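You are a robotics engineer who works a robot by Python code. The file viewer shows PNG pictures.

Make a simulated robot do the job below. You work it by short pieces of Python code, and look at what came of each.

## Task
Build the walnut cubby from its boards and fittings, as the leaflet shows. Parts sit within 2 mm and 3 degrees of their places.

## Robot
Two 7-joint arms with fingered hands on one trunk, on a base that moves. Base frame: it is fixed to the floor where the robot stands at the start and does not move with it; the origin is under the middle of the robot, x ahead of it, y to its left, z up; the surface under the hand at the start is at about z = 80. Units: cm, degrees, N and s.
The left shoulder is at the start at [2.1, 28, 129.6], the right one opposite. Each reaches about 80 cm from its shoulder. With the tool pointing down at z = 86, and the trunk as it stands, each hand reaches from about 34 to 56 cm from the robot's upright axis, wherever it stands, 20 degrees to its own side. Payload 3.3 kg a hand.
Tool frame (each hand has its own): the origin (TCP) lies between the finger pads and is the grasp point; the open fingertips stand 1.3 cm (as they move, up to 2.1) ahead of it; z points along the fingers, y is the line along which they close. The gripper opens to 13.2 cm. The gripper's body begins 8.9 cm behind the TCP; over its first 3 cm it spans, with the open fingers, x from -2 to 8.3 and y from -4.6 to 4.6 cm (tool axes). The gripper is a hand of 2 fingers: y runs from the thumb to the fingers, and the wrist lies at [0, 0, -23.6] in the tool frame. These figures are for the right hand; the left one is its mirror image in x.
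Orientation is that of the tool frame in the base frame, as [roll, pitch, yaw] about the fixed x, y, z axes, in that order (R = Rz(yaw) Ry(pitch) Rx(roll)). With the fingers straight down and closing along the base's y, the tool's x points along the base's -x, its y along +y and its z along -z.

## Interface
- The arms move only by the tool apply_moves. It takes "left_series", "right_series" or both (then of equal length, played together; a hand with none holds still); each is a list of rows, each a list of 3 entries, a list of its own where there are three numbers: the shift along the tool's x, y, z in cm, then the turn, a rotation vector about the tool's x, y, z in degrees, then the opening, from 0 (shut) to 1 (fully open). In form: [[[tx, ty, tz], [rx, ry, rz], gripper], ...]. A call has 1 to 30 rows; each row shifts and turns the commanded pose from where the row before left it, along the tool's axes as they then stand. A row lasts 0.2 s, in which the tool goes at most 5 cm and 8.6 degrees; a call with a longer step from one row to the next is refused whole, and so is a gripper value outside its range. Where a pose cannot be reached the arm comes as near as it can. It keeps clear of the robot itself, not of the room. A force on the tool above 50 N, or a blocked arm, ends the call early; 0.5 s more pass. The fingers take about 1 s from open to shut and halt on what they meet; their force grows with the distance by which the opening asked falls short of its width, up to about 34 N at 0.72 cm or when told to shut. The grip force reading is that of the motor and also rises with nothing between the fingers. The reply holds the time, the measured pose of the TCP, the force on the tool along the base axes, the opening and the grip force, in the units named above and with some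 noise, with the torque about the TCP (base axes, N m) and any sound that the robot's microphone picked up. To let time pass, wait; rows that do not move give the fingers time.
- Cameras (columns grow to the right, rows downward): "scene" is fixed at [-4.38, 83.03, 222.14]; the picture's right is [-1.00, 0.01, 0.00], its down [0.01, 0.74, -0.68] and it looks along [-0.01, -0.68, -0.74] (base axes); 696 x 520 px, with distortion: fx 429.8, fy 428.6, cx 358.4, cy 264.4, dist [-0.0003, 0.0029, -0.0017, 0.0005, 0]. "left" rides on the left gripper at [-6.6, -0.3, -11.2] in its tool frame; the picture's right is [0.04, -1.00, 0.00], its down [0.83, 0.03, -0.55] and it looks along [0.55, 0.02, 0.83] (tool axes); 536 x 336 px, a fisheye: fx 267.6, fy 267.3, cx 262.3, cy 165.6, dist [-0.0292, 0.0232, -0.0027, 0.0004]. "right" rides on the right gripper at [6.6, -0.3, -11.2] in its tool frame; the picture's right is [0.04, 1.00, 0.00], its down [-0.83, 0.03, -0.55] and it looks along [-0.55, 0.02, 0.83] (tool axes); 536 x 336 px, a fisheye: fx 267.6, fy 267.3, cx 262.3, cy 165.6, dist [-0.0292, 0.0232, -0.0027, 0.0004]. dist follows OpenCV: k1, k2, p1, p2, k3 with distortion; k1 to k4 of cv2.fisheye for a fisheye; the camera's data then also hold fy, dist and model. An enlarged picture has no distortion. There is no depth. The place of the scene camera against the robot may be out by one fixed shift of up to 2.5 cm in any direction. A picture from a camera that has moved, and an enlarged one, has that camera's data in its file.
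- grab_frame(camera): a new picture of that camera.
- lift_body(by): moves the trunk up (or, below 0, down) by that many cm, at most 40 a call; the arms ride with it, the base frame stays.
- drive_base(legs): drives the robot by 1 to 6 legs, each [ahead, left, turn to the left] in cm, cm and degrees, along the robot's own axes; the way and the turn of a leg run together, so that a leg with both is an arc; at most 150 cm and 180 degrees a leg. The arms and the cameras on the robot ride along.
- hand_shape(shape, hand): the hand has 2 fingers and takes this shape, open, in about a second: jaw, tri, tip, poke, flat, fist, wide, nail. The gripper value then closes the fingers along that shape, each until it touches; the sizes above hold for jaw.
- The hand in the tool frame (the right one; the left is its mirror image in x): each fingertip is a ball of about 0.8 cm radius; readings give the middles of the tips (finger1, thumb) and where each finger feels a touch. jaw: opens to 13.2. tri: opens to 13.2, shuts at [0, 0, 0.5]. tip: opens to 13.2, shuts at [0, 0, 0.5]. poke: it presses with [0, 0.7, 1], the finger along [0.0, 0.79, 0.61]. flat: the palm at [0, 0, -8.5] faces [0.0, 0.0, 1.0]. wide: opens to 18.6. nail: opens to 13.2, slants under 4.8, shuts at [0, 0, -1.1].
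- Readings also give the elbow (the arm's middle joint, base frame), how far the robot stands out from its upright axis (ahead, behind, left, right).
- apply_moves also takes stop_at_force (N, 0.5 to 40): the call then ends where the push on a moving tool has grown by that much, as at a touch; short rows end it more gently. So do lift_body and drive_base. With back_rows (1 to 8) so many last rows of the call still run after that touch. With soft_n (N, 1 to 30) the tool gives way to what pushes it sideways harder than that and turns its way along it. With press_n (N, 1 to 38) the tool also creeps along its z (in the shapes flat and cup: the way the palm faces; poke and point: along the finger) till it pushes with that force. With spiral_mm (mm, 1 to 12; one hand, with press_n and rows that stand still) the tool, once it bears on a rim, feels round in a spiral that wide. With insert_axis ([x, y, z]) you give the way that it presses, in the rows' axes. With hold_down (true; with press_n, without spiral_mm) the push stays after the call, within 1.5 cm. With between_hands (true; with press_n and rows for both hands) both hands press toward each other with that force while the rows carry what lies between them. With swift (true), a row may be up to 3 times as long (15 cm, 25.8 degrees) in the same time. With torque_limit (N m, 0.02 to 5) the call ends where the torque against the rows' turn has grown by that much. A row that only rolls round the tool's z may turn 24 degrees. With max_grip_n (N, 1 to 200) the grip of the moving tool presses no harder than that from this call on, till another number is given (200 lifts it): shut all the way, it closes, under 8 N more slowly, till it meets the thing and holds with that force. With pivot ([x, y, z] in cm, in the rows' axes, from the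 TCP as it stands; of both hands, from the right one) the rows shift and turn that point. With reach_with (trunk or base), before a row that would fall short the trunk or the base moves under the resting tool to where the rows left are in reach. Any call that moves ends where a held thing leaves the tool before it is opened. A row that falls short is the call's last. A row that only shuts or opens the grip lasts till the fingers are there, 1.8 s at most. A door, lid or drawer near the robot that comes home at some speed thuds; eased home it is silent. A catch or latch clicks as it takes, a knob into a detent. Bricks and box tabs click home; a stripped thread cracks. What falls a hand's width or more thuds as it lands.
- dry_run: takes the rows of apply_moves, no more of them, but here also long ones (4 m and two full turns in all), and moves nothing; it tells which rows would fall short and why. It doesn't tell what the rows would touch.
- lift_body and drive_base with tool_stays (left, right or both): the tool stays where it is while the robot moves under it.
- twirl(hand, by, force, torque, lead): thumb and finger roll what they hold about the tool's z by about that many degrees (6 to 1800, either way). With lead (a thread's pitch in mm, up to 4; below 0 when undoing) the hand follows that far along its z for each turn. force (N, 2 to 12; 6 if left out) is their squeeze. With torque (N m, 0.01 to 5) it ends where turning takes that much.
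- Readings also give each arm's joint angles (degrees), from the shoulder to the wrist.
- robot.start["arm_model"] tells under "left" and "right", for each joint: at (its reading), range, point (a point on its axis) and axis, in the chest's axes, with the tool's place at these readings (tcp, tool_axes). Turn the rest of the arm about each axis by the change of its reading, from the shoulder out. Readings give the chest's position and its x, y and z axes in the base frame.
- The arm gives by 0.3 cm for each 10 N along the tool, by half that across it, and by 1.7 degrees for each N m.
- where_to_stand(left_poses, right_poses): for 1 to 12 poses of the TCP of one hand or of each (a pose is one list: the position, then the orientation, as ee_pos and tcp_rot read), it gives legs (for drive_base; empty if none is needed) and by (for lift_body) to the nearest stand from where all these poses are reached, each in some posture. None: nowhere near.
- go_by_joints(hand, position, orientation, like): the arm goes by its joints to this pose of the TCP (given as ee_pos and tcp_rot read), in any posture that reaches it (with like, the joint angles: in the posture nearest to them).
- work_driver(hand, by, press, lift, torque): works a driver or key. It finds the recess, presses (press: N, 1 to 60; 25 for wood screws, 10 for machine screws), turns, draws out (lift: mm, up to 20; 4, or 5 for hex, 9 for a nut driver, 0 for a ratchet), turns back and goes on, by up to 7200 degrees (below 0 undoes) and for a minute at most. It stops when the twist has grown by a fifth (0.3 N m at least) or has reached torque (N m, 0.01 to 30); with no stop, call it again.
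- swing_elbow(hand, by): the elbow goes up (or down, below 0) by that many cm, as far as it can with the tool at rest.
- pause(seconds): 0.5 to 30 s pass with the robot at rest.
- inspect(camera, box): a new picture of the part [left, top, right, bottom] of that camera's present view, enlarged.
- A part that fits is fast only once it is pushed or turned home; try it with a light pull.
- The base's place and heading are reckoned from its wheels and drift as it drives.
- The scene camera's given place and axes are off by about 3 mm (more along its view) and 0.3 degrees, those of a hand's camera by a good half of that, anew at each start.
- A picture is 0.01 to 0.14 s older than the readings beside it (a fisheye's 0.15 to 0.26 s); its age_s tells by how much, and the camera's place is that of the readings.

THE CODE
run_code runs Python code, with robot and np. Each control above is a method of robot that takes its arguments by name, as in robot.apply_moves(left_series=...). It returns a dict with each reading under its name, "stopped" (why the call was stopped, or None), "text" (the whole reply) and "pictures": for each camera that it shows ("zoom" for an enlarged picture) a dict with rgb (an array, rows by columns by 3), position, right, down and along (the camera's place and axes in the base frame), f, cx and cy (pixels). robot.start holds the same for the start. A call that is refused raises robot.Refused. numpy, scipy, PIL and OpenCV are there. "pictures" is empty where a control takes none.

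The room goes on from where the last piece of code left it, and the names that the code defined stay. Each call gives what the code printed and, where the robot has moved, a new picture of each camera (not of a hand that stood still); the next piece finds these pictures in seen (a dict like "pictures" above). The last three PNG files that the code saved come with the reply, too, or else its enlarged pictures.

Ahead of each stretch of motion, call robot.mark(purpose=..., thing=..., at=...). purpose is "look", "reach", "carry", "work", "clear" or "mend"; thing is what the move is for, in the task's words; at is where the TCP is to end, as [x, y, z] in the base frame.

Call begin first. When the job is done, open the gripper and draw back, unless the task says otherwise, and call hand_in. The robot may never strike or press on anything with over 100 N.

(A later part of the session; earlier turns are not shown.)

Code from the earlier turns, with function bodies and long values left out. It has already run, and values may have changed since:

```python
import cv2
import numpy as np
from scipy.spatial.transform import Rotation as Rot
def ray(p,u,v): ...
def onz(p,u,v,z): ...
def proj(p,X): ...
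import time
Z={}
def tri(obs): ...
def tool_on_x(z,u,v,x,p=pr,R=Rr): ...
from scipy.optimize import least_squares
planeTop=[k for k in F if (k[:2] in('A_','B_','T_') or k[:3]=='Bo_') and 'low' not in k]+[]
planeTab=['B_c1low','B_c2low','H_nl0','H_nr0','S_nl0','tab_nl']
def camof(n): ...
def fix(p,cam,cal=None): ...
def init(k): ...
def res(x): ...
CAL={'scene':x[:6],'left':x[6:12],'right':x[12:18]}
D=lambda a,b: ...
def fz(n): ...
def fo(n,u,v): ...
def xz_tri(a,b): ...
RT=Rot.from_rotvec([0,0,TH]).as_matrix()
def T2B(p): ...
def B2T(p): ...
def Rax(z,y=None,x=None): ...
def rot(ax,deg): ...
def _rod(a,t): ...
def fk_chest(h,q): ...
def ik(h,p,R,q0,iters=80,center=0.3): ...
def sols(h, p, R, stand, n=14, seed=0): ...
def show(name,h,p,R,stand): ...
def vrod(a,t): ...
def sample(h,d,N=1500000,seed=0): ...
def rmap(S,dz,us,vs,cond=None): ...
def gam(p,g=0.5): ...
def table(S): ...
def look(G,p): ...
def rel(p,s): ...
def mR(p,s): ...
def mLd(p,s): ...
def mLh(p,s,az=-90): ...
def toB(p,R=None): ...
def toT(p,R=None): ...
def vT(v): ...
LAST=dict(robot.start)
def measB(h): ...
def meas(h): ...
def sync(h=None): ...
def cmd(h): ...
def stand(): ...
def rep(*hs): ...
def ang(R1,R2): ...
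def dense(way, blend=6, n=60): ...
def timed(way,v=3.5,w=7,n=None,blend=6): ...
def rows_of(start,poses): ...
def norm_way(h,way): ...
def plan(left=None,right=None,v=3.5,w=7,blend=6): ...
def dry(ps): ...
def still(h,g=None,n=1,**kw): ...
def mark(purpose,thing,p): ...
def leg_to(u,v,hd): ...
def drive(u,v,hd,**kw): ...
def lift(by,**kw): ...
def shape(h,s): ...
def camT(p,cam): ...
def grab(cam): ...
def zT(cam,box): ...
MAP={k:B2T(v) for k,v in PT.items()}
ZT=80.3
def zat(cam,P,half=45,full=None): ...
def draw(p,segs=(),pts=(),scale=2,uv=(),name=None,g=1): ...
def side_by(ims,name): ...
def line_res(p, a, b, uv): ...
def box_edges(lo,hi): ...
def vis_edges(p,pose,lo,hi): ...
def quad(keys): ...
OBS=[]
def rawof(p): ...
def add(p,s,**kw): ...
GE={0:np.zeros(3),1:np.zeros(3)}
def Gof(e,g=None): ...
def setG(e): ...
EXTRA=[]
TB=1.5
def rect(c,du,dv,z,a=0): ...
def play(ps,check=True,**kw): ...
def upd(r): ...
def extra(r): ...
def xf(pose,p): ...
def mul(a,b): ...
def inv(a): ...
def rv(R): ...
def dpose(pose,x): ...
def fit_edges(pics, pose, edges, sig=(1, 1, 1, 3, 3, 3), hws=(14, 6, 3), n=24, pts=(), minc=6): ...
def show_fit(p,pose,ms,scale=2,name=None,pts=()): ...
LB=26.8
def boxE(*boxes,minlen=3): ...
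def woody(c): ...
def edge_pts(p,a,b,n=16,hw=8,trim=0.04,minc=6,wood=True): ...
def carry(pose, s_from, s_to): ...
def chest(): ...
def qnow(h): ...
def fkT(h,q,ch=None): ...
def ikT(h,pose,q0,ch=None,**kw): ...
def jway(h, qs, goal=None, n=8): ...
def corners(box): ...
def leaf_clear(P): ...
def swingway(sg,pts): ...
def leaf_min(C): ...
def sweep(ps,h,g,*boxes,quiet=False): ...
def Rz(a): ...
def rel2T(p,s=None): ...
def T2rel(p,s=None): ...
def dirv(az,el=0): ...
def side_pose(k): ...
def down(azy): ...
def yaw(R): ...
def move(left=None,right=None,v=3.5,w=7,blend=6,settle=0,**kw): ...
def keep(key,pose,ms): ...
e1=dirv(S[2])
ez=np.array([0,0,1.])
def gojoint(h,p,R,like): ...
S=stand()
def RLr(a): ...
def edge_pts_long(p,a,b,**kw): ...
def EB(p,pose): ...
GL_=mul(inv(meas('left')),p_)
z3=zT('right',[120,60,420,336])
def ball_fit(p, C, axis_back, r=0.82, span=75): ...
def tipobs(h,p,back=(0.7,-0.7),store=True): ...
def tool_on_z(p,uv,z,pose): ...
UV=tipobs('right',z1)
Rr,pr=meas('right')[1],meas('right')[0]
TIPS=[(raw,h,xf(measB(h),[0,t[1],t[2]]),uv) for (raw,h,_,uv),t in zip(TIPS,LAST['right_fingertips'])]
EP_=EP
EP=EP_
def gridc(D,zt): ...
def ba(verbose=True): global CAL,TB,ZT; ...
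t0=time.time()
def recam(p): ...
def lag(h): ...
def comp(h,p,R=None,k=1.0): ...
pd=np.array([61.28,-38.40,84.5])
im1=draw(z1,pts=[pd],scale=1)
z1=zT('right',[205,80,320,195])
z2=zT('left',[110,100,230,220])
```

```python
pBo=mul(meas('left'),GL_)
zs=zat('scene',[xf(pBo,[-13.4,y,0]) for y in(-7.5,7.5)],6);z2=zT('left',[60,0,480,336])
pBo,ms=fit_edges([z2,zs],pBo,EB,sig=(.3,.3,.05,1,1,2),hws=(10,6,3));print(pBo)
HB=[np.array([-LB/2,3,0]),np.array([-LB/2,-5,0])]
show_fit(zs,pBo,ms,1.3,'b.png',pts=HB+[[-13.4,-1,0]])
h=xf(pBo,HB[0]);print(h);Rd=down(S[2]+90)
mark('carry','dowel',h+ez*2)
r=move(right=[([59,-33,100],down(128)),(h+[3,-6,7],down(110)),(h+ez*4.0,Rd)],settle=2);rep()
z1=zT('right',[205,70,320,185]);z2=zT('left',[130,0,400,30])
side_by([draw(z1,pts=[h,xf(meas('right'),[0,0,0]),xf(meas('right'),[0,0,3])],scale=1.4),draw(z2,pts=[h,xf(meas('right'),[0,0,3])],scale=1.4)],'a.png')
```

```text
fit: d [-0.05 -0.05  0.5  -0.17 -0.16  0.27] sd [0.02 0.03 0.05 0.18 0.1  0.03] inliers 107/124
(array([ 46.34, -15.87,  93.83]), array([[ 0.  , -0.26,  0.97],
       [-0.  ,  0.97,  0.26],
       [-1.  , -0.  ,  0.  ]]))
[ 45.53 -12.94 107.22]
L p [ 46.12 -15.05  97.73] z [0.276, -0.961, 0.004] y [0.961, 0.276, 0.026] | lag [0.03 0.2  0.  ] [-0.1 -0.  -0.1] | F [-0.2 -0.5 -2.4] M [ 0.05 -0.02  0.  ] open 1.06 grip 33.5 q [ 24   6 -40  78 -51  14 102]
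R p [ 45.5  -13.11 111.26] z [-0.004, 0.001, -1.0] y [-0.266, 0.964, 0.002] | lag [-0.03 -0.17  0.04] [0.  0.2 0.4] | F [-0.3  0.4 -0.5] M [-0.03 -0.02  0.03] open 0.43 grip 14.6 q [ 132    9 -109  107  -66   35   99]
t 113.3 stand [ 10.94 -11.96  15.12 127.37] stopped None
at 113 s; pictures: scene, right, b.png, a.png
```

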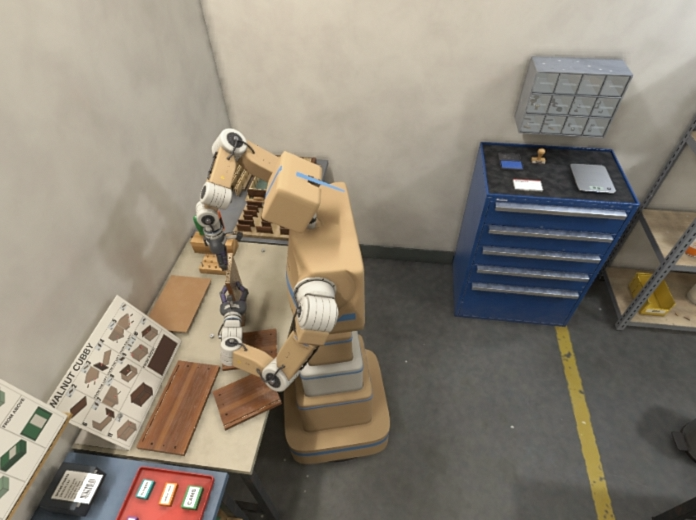

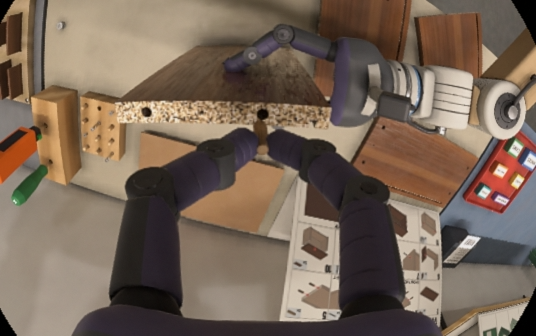

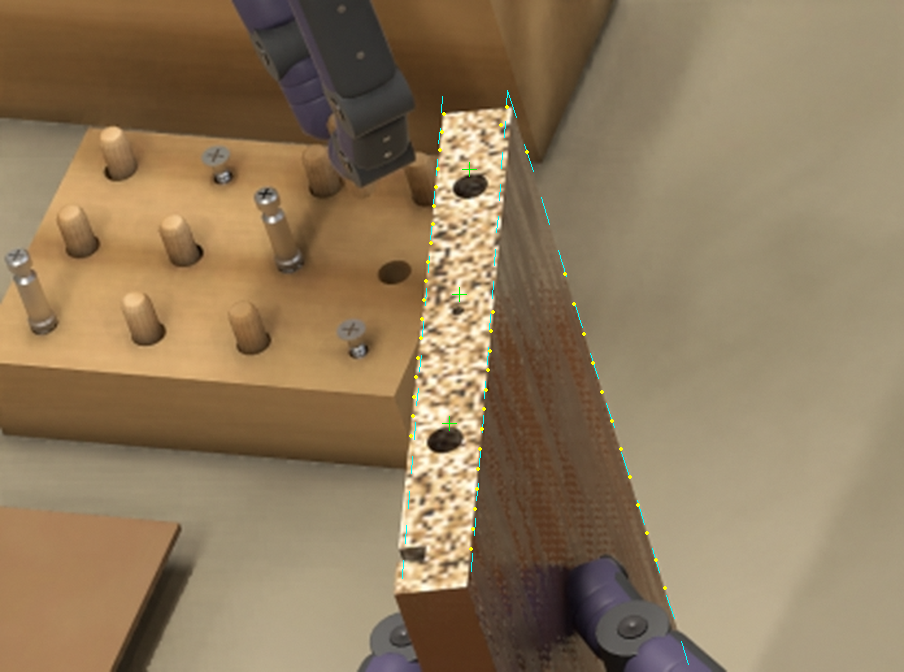

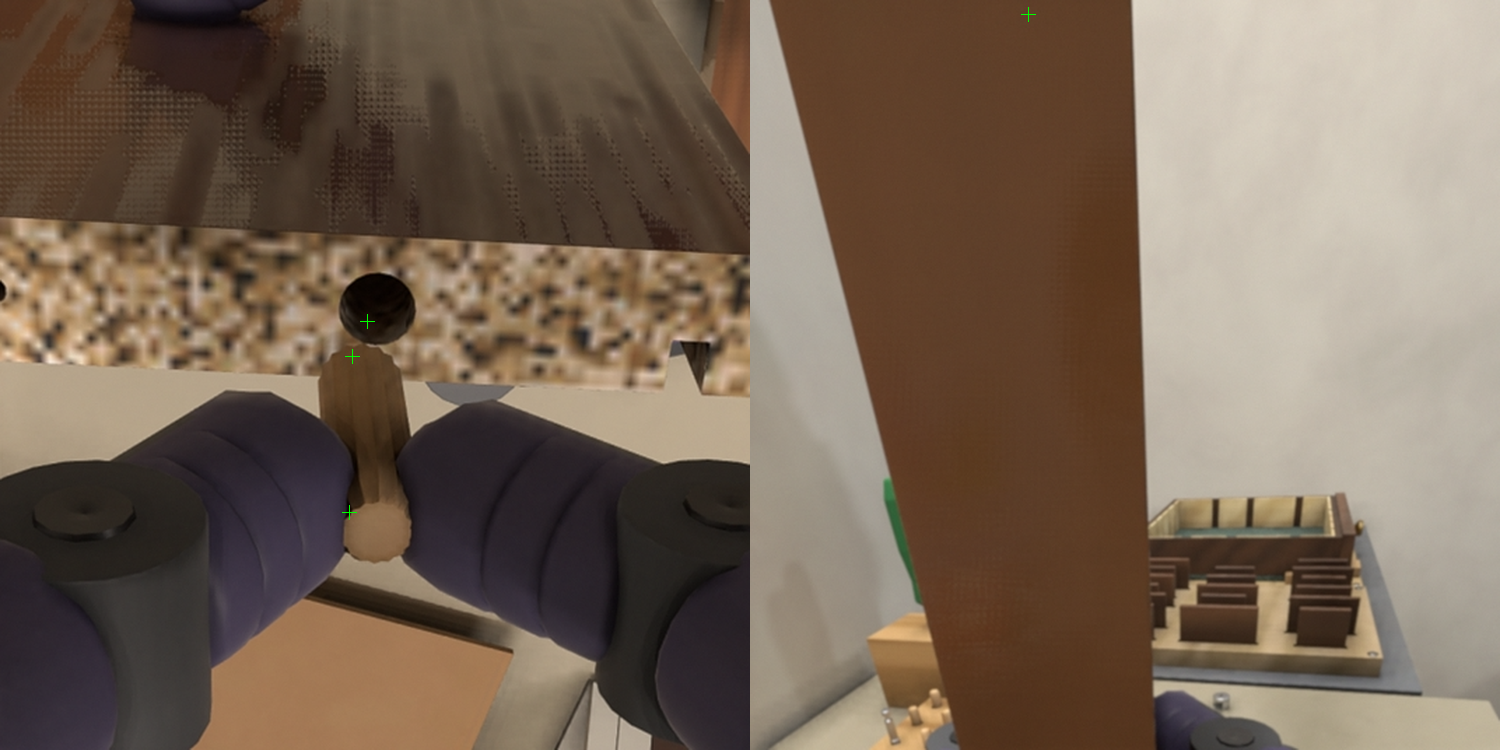

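```python
zs=zat('scene',[h+ez*1],8);z3=zT('right',[110,60,345,160])
draw(zs,scale=1.5,name='a.png');draw(z3,scale=2,name='b.png');draw(zT('right',[232,100,292,160]),scale=1.5,name='c.png');z4=zT('right',[232,100,292,160]);print(zs['f'],z4['f'])
```

```text
6665.4 1999.6
at 113 s; pictures: a.png, b.png, c.png
```

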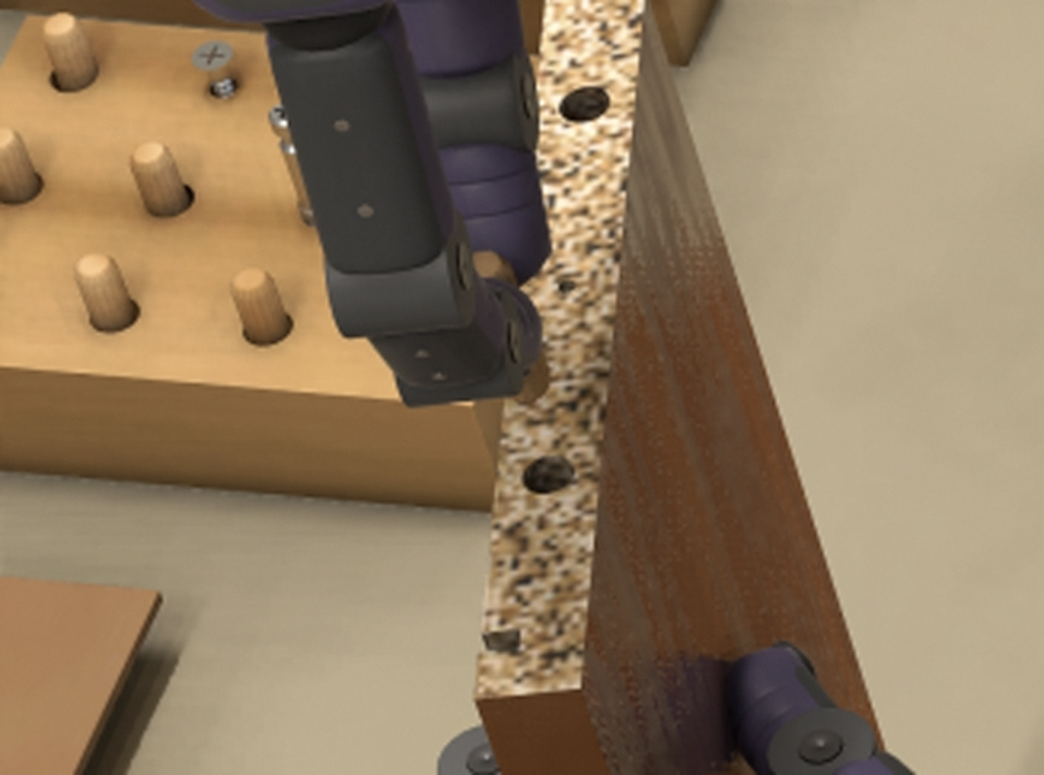

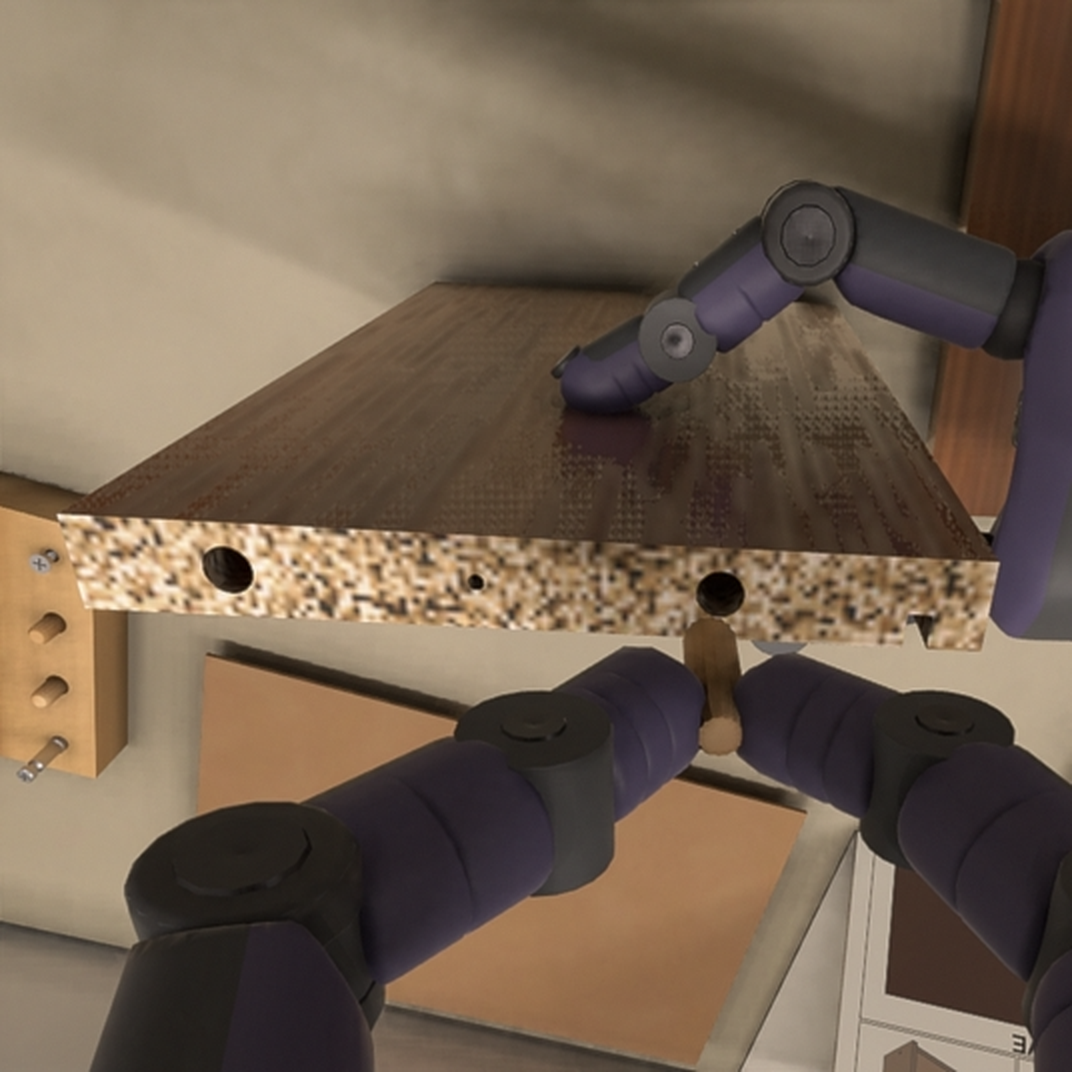

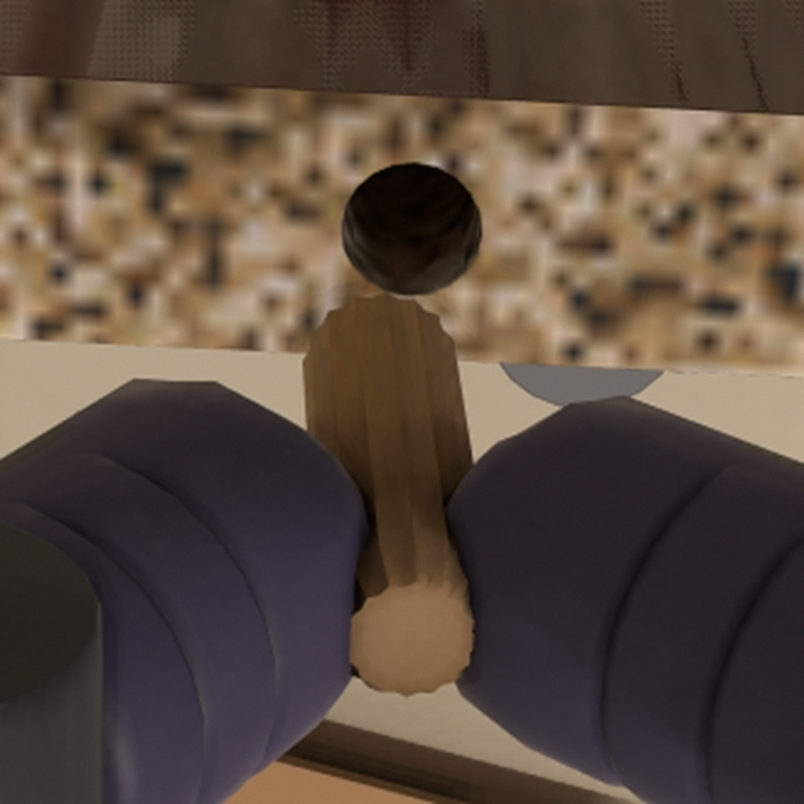

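```python
def O(p,u,v,s): return (p,u/s,v/s)
hb,e=tri([O(z4,412,229,1.5),O(zs,549,474,1.5)]);print('back hole',hb,e,onz(*O(z4,412,229,1.5),106.8),onz(*O(zs,549,474,1.5),106.8))
hf,e=tri([O(z3,228,570,2),O(zs,584.5,104,1.5)]);print('front hole',hf,e,onz(*O(z3,228,570,2),106.8),np.linalg.norm(hb-hf))
for nm,a,b in[('c1',(57,514),None),('c2',(998,562),(582,688)),('c3',(980,650),(476,697))]:
    print(nm,onz(*O(z3,*a,2),106.8),tri([O(z3,*a,2),O(zs,*b,1.5)]) if b else '')
dt,e=tri([O(z4,412,638,1.5),O(zs,487,265,1.5)]);print('top',dt,e,xf(inv(meas('right')),dt))
db,e=tri([O(z4,380,364,1.5),O(zs,524,382,1.5)]);print('low',db,e,xf(inv(meas('right')),db),np.linalg.norm(dt-db))
print('groove',[xf(inv(pBo),onz(*O(z3,u,v,2),106.8)) for u,v in[(903,645),(928,646),(908,615),(934,616)]])
```

```text
back hole [ 45.61 -12.81 106.69] [0.033, 0.033] [ 45.53 -12.83 106.8 ] [ 45.59 -12.72 106.8 ]
front hole [ 47.57 -20.48 106.76] [0.029, 0.029] [ 47.52 -20.46 106.8 ] 7.918118705255073
c1 [ 47.38 -23.04 106.8 ] 
c2 [ 43.67  -8.76 106.8 ] (array([ 43.74,  -8.7 , 106.64]), [0.022, 0.022])
c3 [ 45.17  -8.36 106.8 ] (array([ 45.25,  -8.3 , 106.68]), [0.037, 0.037])
top [ 45.52 -12.87 111.42] [0.006, 0.006] [-0.08  0.23 -0.16]
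low [ 45.61 -13.   108.6 ] [0.039, 0.039] [-0.15  0.07  2.66] 2.824289207212611
groove [array([-12.99,   6.21,   0.81]), array([-12.99,   6.63,   0.81]), array([-12.99,   6.21,   0.27]), array([-12.99,   6.65,   0.27])]
at 113 s; pictures: none, as the robot has not moved
```

```python
def align(h,tip,axis,tip_to,axis_to=(0,0,-1)):
    # new commanded pose that brings a held tip and its axis to the wanted ones
    a=np.array(axis,float);a/=np.linalg.norm(a);b=np.array(axis_to,float);c=np.cross(a,b);s=np.linalg.norm(c)
    dR=Rot.from_rotvec(c/max(s,1e-9)*np.arctan2(s,a@b)).as_matrix();p,R=cmd(h)
    return (np.array(tip_to)+dR@(p-tip),dR@R)
ax=(db-dt)/np.linalg.norm(db-dt);tip=db+ax*0.1
DW=xf(inv(meas('right')),tip),meas('right')[1].T@ax
mark('work','dowel',hb+ez*1.8)
move(right=[align('right',tip,ax,hb+ez*0.25)],v=0.8,w=2,settle=2);rep('right')
print('tip now',xf(meas('right'),DW[0])-hb,meas('right')[1]@DW[1])
z4=zT('right',[232,100,292,160]);zs=zat('scene',[hb+ez*1],6);side_by([draw(z4,scale=1,pts=[hb]),draw(zs,scale=1,pts=[hb])],'a.png')
```

```text
R p [ 45.46 -12.93 109.96] z [-0.035, 0.05, -0.998] y [-0.264, 0.963, 0.058] | lag [-0.15 -0.06  0.31] [0.3 0.  0.3] | F [-0.2  0.8  0.1] M [-0.04 -0.02  0.02] open 0.43 grip 15.5 q [ 128   12 -109  108  -64   32   99]
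t 114.6 stand [ 10.94 -11.96  15.12 127.37] stopped None
tip now [-0.12  0.12  0.53] [ 0.  0. -1.]
at 115 s; pictures: scene, right, a.png
```

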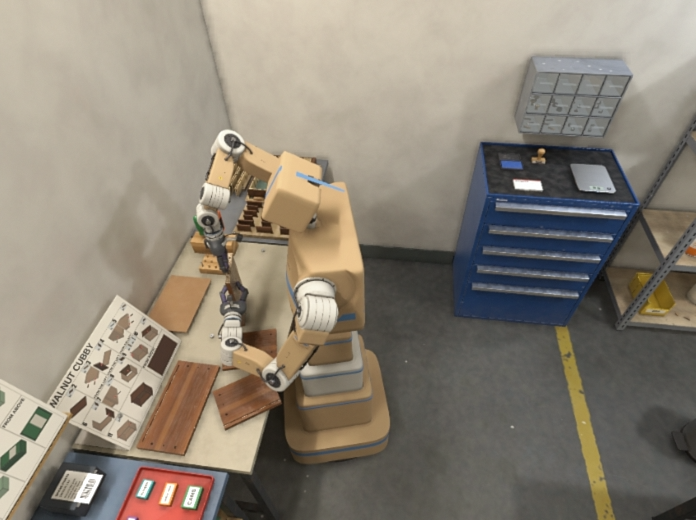

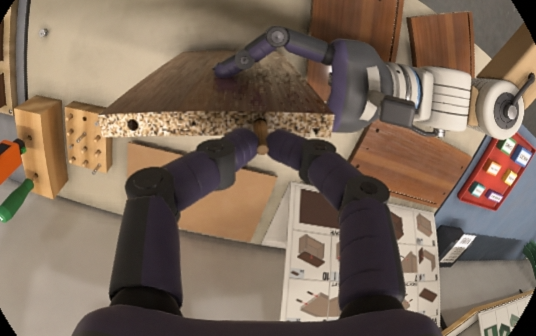

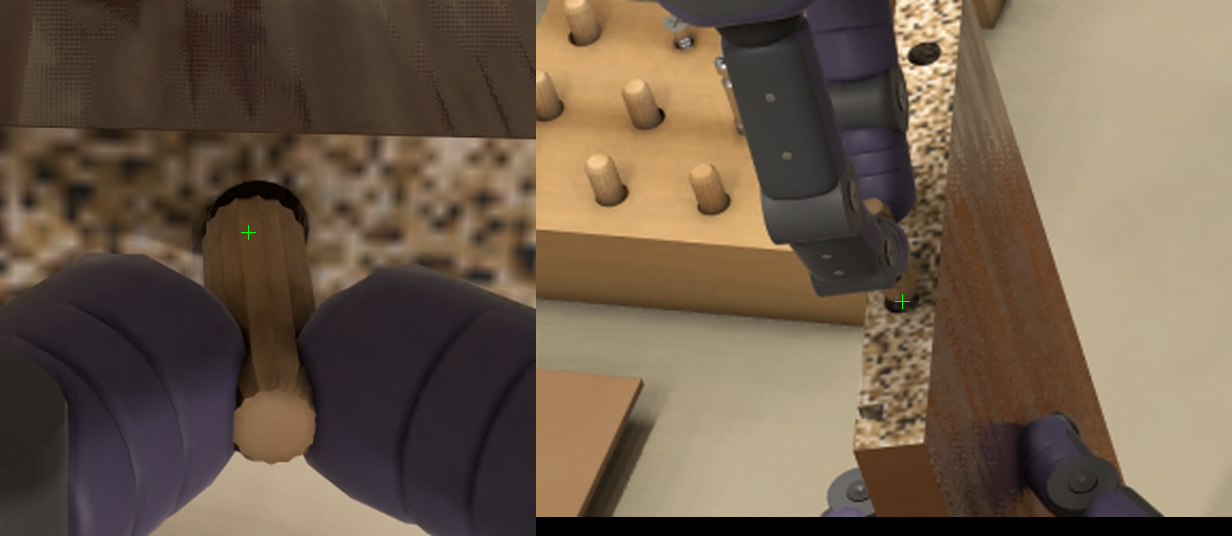

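```python
def tipnow(h='right'): return xf(meas(h),DW[0])
e=tipnow()-hb
move(right=[(cmd('right')[0]-[e[0],e[1],e[2]-0.15],)],v=0.4,settle=1);e=tipnow()-hb;print(e)
p=cmd('right')[0]-[e[0],e[1],0]*np.array(0.7)
r=move(right=[(p-ez*0.15,),(p-ez*1.45,)],v=0.2,blend=0.05,stop_at_force=6);rep();print('tip',tipnow()-hb,LAST['right_fingertips'])
z4=zT('right',[232,100,292,160]);zs=zat('scene',[hb+ez*1],6);side_by([draw(z4,scale=1,pts=[hb]),draw(zs,scale=1,pts=[hb])],'a.png')
```

```text
[ 0.03 -0.01  0.1 ]
>> stopped in row 6 (right hand): the force on the tool changed by as much as was asked; the commanded pose now lies on the row's line, as far along as the tool got
L p [ 46.13 -15.09  97.74] z [0.278, -0.961, 0.005] y [0.96, 0.278, 0.028] | lag [0.04 0.16 0.01] [-0.1 -0.1 -0. ] | F [ 0.1 -1.  -1.8] M [0.03 0.01 0.02] open 1.05 grip 33.8 q [ 24   6 -40  78 -51  14 102]
R p [ 45.46 -13.02 109.2 ] z [-0.035, 0.05, -0.998] y [-0.264, 0.963, 0.058] | lag [0. 0. 0.] [0. 0. 0.] | F [-1.7  1.8  0.8] M [-0.02 -0.    0.  ] open 0.38 grip 14.9 q [ 127   12 -109  109  -64   31   99]
t 117.0 stand [ 10.94 -11.96  15.12 127.37] stopped stopped in row 6 (right hand): the force on the tool changed by as much as was asked; the commanded pose now lies on the row's line, as far along as the tool got
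tip [-0.12  0.03 -0.23] [[0.0, 0.95, 0.5], [0.06, -0.87, 0.39]]
at 117 s; pictures: scene, right, a.png
```

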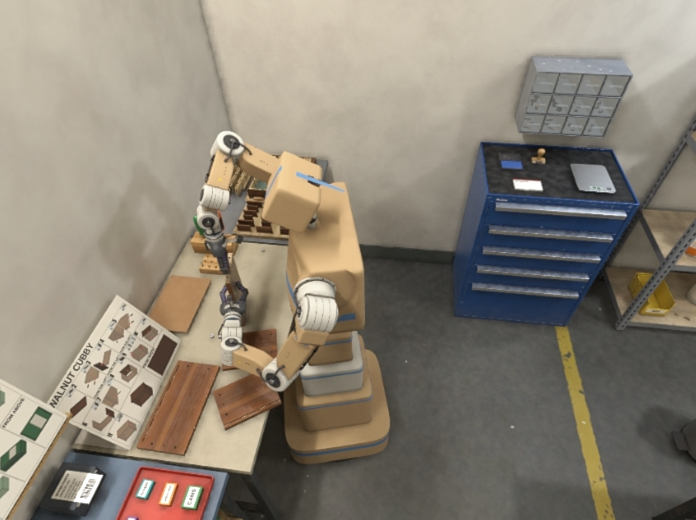

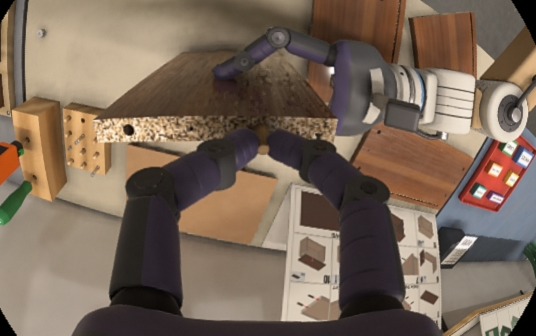

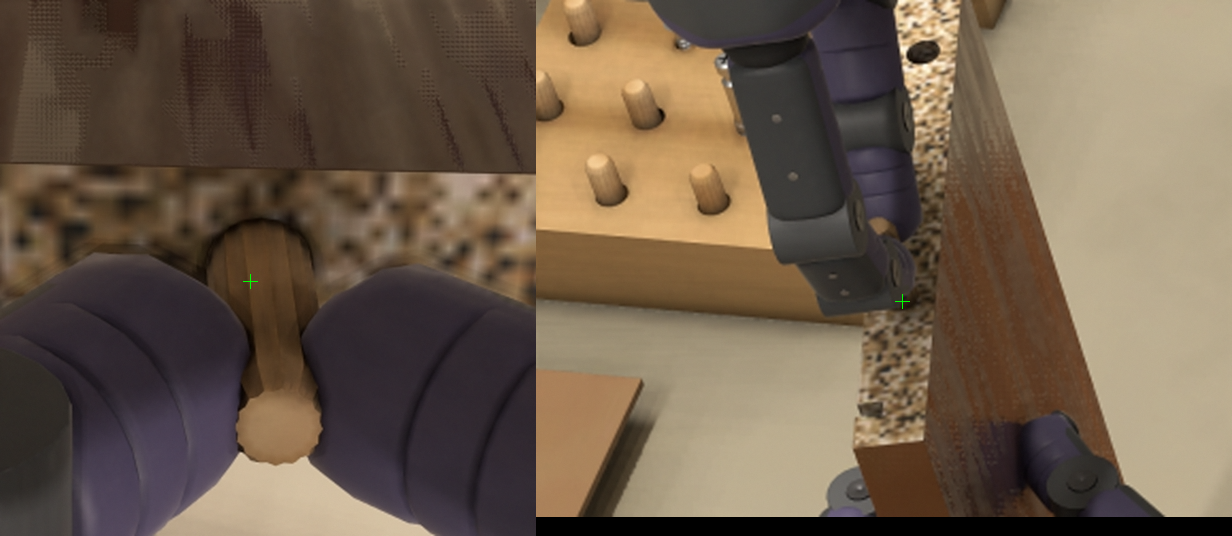

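```python
def press(h,n,axis=None,rows=3,g=None,**kw):
    if axis is not None: kw['insert_axis']=[float(x) for x in cmd(h)[1].T@np.array(axis,float)]
    p0=meas(h)[0];r=still(h,g,rows,press_n=n,check=False,**kw);print('pressed',meas(h)[0]-p0,'mean',LAST.get(h+'_mean force'));return r
r=press('right',18,-ez,max_grip_n=28);rep();print('tip',tipnow()-hb,LAST['right_fingertips'],LAST.get('right_touch'))
z4=zT('right',[222,95,302,175]);zs=zat('scene',[hb+ez*1],6);side_by([draw(z4,scale=1,pts=[hb]),draw(zs,scale=1,pts=[hb])],'a.png')
```

```text
pressed [ 0.18 -0.03 -0.3 ] mean [-0.89, 1.76, 7.53]
L p [ 46.13 -15.09  97.73] z [0.276, -0.961, 0.004] y [0.961, 0.276, 0.026] | lag [0.04 0.16 0.  ] [-0.  -0.  -0.1] | F [ 1.5 -0.1 -3.2] M [-0.01  0.05 -0.05] open 1.05 grip 33.8 q [ 24   6 -40  78 -51  14 102]
R p [ 45.63 -13.05 108.9 ] z [-0.036, 0.052, -0.998] y [-0.263, 0.963, 0.059] | lag [0. 0. 0.] [0. 0. 0.] | F [-0.2  2.1 11.7] M [ 0.06 -0.02  0.02] open 0.5 grip 28.1 q [ 127   12 -109  109  -64   30   99]
t 117.7 stand [ 10.94 -11.96  15.12 127.4 ] stopped None
tip [ 0.05  0.01 -0.53] [[0.04, 0.99, 0.36], [-0.02, -0.69, 0.3]] [[0.03, 0.5, 0.38], [-0.04, -0.2, 0.38]]
at 118 s; pictures: scene, right, a.png
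```

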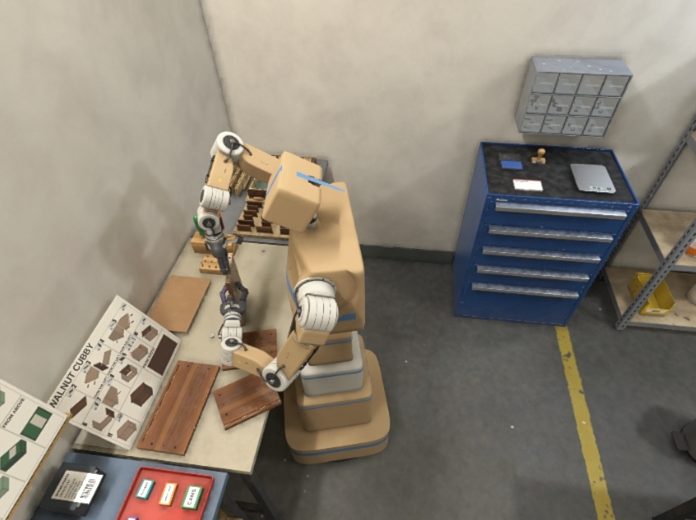

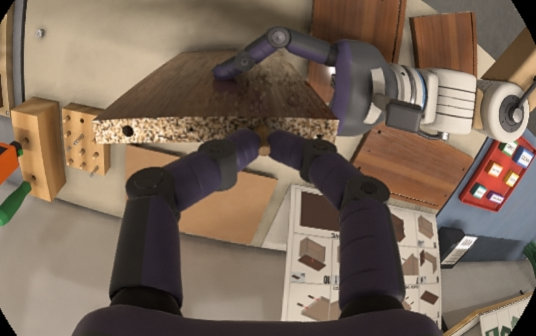

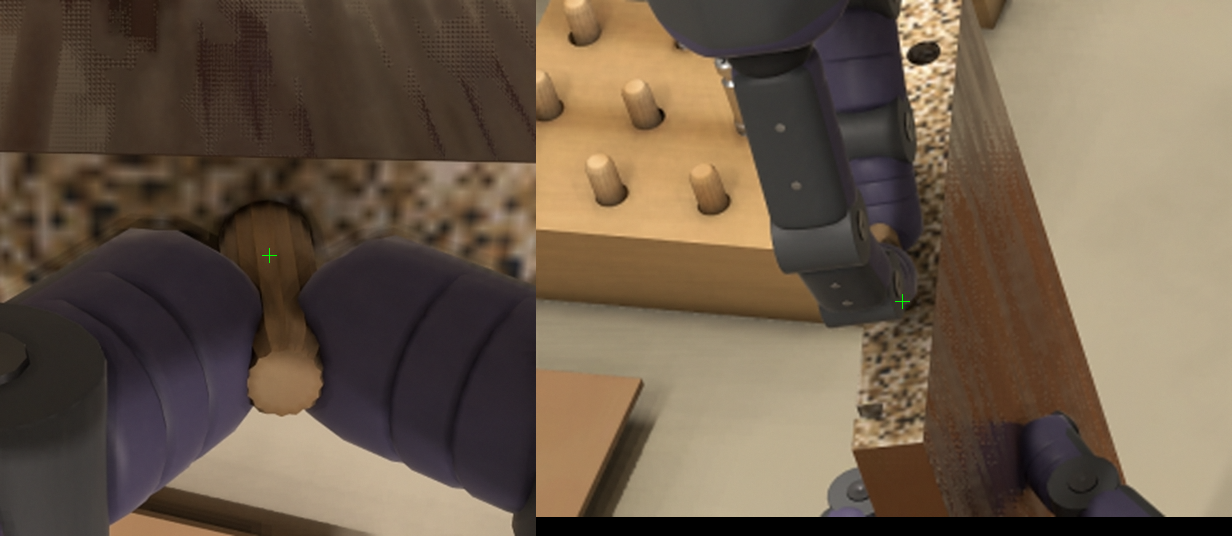

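```python
r=press('right',20,-ez,rows=8);rep();print('tip',tipnow()-hb,LAST['right_fingertips'],LAST.get('right_touch'))
z4=zT('right',[222,95,302,175]);zs=zat('scene',[hb+ez*1],6);side_by([draw(z4,scale=1,pts=[hb]),draw(zs,scale=1,pts=[hb])],'a.png')
```

```text
pressed [ 0.04 -0.05 -0.82] mean [0.1, 0.39, 13.73]
L p [ 46.06 -15.17  97.81] z [0.276, -0.961, 0.003] y [0.961, 0.276, 0.026] | lag [-0.03  0.08  0.08] [-0.  -0.  -0.1] | F [-1.4 -0.9 -3.8] M [ 0.   -0.08 -0.01] open 1.05 grip 33.7 q [ 24   6 -40  78 -51  14 102]
R p [ 45.67 -13.1  108.08] z [-0.033, 0.049, -0.998] y [-0.261, 0.964, 0.056] | lag [0. 0. 0.] [0. 0. 0.] | F [ 1.4 -1.3 18.4] M [0.02 0.03 0.04] open 0.01 grip 7.2 q [ 126   12 -110  109  -63   29   99]
t 119.8 stand [ 10.94 -11.96  15.12 127.41] stopped None
tip [ 0.09 -0.05 -1.35] [[0.03, 0.49, 0.42], [0.05, -0.46, 0.32]] [[0.21, 0.4, 0.91], [0.25, -0.14, 0.82]]
at 120 s; pictures: scene, right, a.png
```

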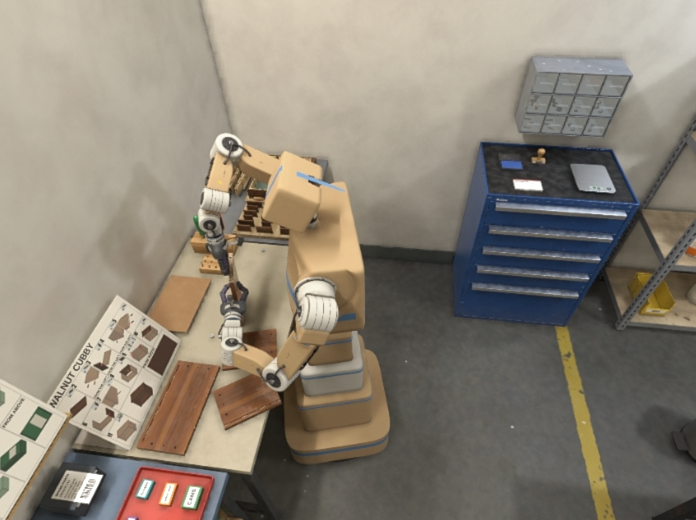

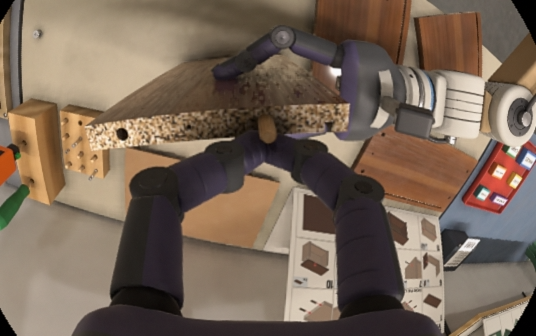

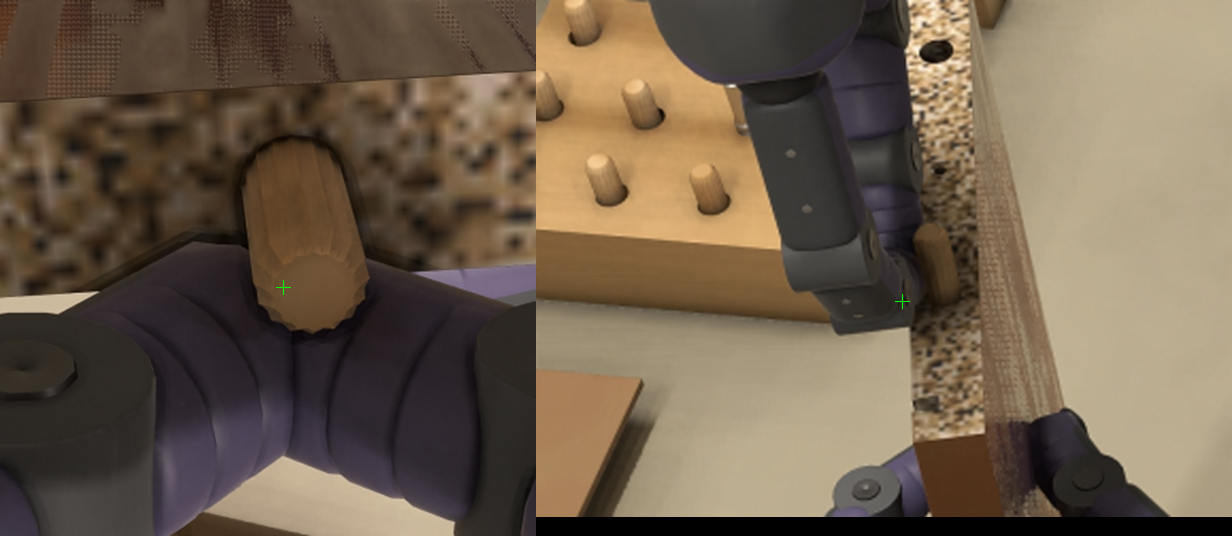

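```python
mark('mend','dowel',hb+ez*3.5)
p=cmd('right')[0]
move(right=[(p+ez*1.2+e1*0.15,),(p+ez*2.7+e1*0.1,Rd)],v=1,blend=0.5,settle=2,max_grip_n=10);rep();print(LAST['right_fingertips'],LAST['left_fingertips'])
z3=zT('right',[100,60,355,160]);zs=zat('scene',[hb+ez*1,hf],6)
draw(z3,name='a.png');draw(zs,scale=1.5,name='b.png')
```

```text
>> stopped in row 6 (right hand): the held thing left the tool; the commanded pose is now the measured one
L p [ 46.08 -15.25  97.82] z [0.278, -0.961, 0.004] y [0.96, 0.278, 0.028] | lag [-0.01 -0.    0.09] [-0.  -0.1 -0. ] | F [-0.4  0.3 -3.2] M [0.01 0.01 0.01] open 1.05 grip 34.1 q [ 24   6 -40  78 -51  14 102]
R p [ 45.76 -12.98 109.71] z [-0.018, 0.012, -1.0] y [-0.261, 0.965, 0.016] | lag [0. 0. 0.] [0. 0. 0.] | F [-0.3  0.8  0.6] M [-0.03 -0.01 -0.04] open 0.01 grip 6.7 q [ 128    9 -109  107  -66   33   99]
t 121.3 stand [ 10.94 -11.96  15.12 127.24] stopped stopped in row 6 (right hand): the held thing left the tool; the commanded pose is now the measured one
[[-0.02, 0.43, 0.52], [0.06, -0.45, 0.42]] [[0.07, 1.2, 0.42], [-0.06, -1.24, 0.55]]
at 121 s; pictures: scene, right, a.png, b.png
```

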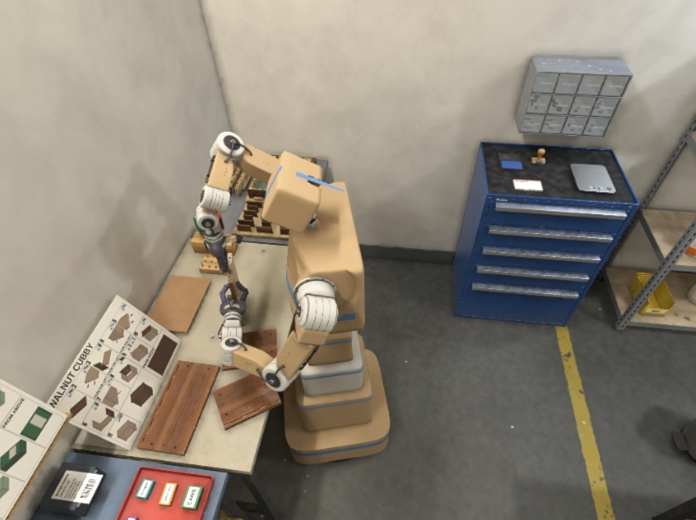

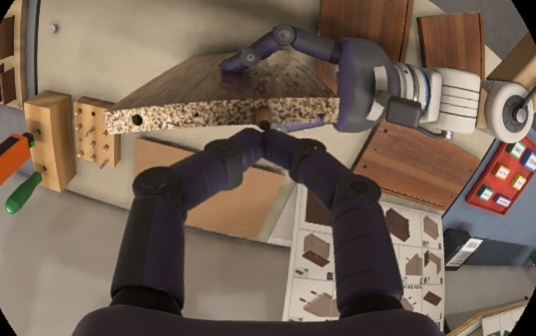

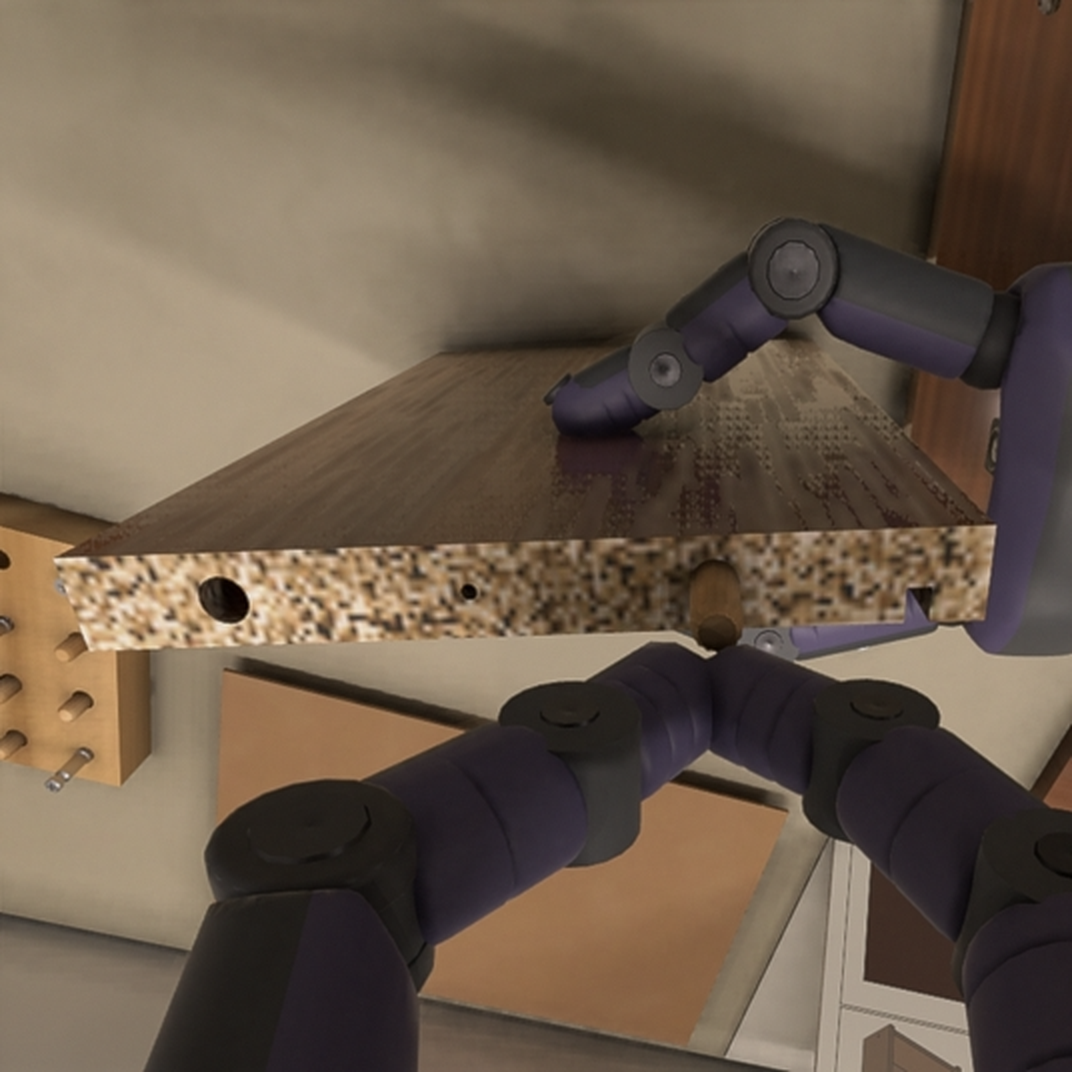

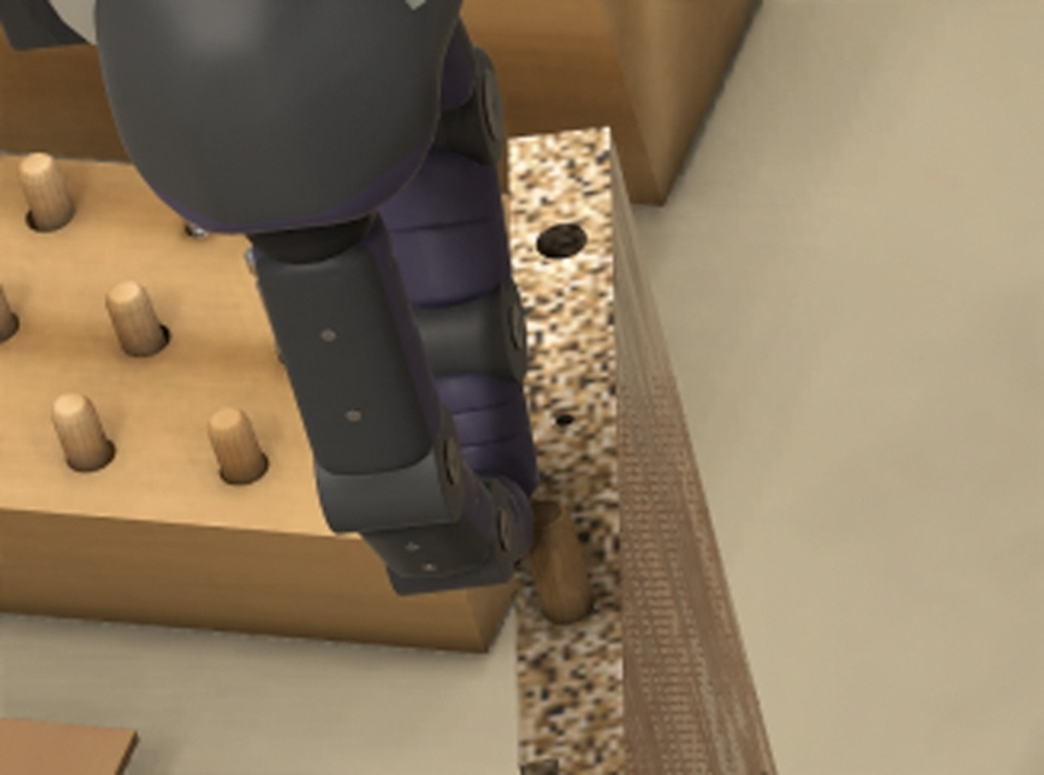

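```python
dt,e=tri([O(z3,716,632,2),O(zs,545,514,1.5)]);print(dt,e)
hf,e=tri([O(z3,224,599,2),O(zs,562,241,1.5)]);print(hf,e)
mark('work','dowel',dt+ez*0.3)
move(right=[(dt+ez*1.6,Rd)],v=0.6,settle=2);e=meas('right')[0]-dt;print(e)
move(right=[(cmd('right')[0]-[e[0],e[1],e[2]-1.25],)],v=0.4,settle=1);print(meas('right')[0]-dt)
r=press('right',25,-ez,rows=9);rep();print(meas('right')[0]-dt,LAST['right_fingertips'],LAST.get('right_touch'))
z4=zT('right',[222,95,302,175]);zs=zat('scene',[dt],6);side_by([draw(z4,scale=1),draw(zs,scale=1)],'a.png')
```

```text
[ 44.92 -13.06 108.83] [0.013, 0.013]
[ 47.56 -20.5  106.82] [0.013, 0.013]
[0.01 0.01 1.68]
[-0.11 -0.03  1.34]
pressed [ 0.13  0.08 -0.55] mean [-0.76, 0.85, 19.33]
L p [ 46.08 -15.23  97.84] z [0.279, -0.96, 0.004] y [0.96, 0.279, 0.024] | lag [-0.01  0.02  0.11] [-0.1  0.1  0.1] | F [ 0.9  0.  -3. ] M [0.03 0.   0.02] open 1.05 grip 33.9 q [ 24   6 -40  77 -51  14 102]
R p [ 44.94 -13.01 109.62] z [0.002, 0.004, -1.0] y [-0.261, 0.965, 0.003] | lag [0. 0. 0.] [0. 0. 0.] | F [-0.5 -0.6 23.5] M [-0.01  0.03  0.02] open 0.01 grip 5.2 q [ 128    9 -107  109  -66   31  101]
t 125.6 stand [ 10.94 -11.96  15.12 127.35] stopped None
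[0.02 0.04 0.79] [[0.0, 0.37, 0.44], [-0.03, -0.54, 0.33]] [[-0.01, 0.15, 0.79], [-0.07, -0.16, 0.69]]
at 126 s; pictures: scene, right, a.png
```

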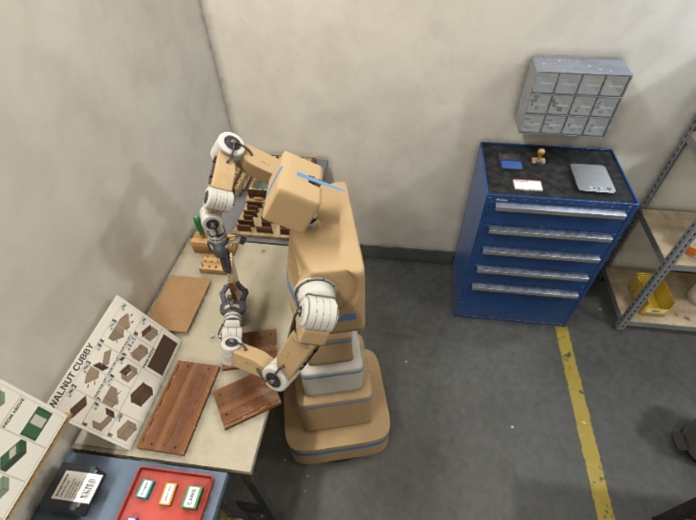

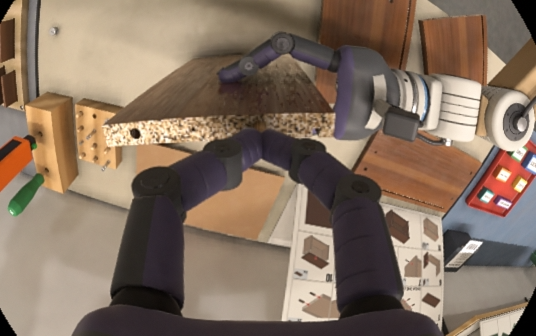

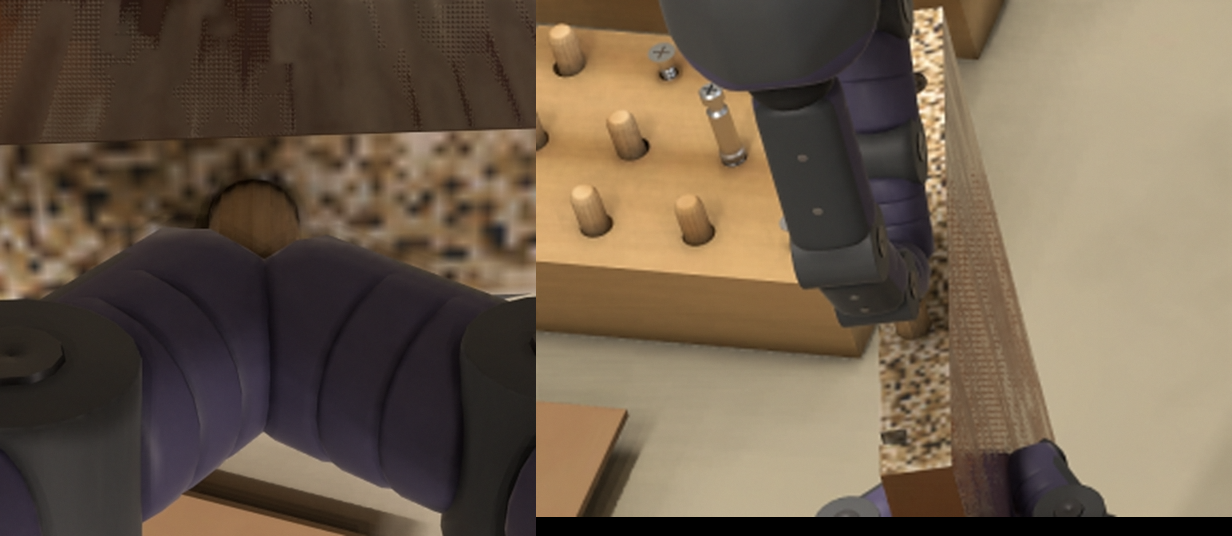

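```python
r=press('right',36,-ez,rows=10);rep();print(meas('right')[0]-dt,LAST['right_fingertips'],LAST.get('right_touch'))
z4=zT('right',[222,95,302,175]);zs=zat('scene',[dt],6);side_by([draw(z4,scale=1),draw(zs,scale=1)],'a.png')
```

```text
pressed [-0.16 -0.   -0.52] mean [-0.56, -1.12, 32.36]
L p [ 46.07 -15.23  97.85] z [0.278, -0.961, 0.004] y [0.96, 0.278, 0.026] | lag [-0.02  0.02  0.12] [-0.1 -0.  -0. ] | F [ 0.5 -0.4 -3.9] M [0.06 0.01 0.05] open 1.07 grip 34.3 q [ 24   6 -40  77 -51  14 102]
R p [ 44.78 -13.01 109.1 ] z [0.004, 0.006, -1.0] y [-0.259, 0.966, 0.005] | lag [0. 0. 0.] [0. 0. 0.] | F [-0.7 -1.9 35.6] M [-0.04 -0.03  0.  ] open 0.01 grip 5.3 q [ 127    9 -108  109  -66   30  102]
t 128.1 stand [ 10.94 -11.96  15.12 127.34] stopped None
[-0.14  0.04  0.27] [[0.0, 0.37, 0.44], [0.03, -0.43, 0.28]] [[0.04, 0.17, 0.84], [-0.02, -0.22, 0.85]]
at 128 s; pictures: scene, right, a.png
```

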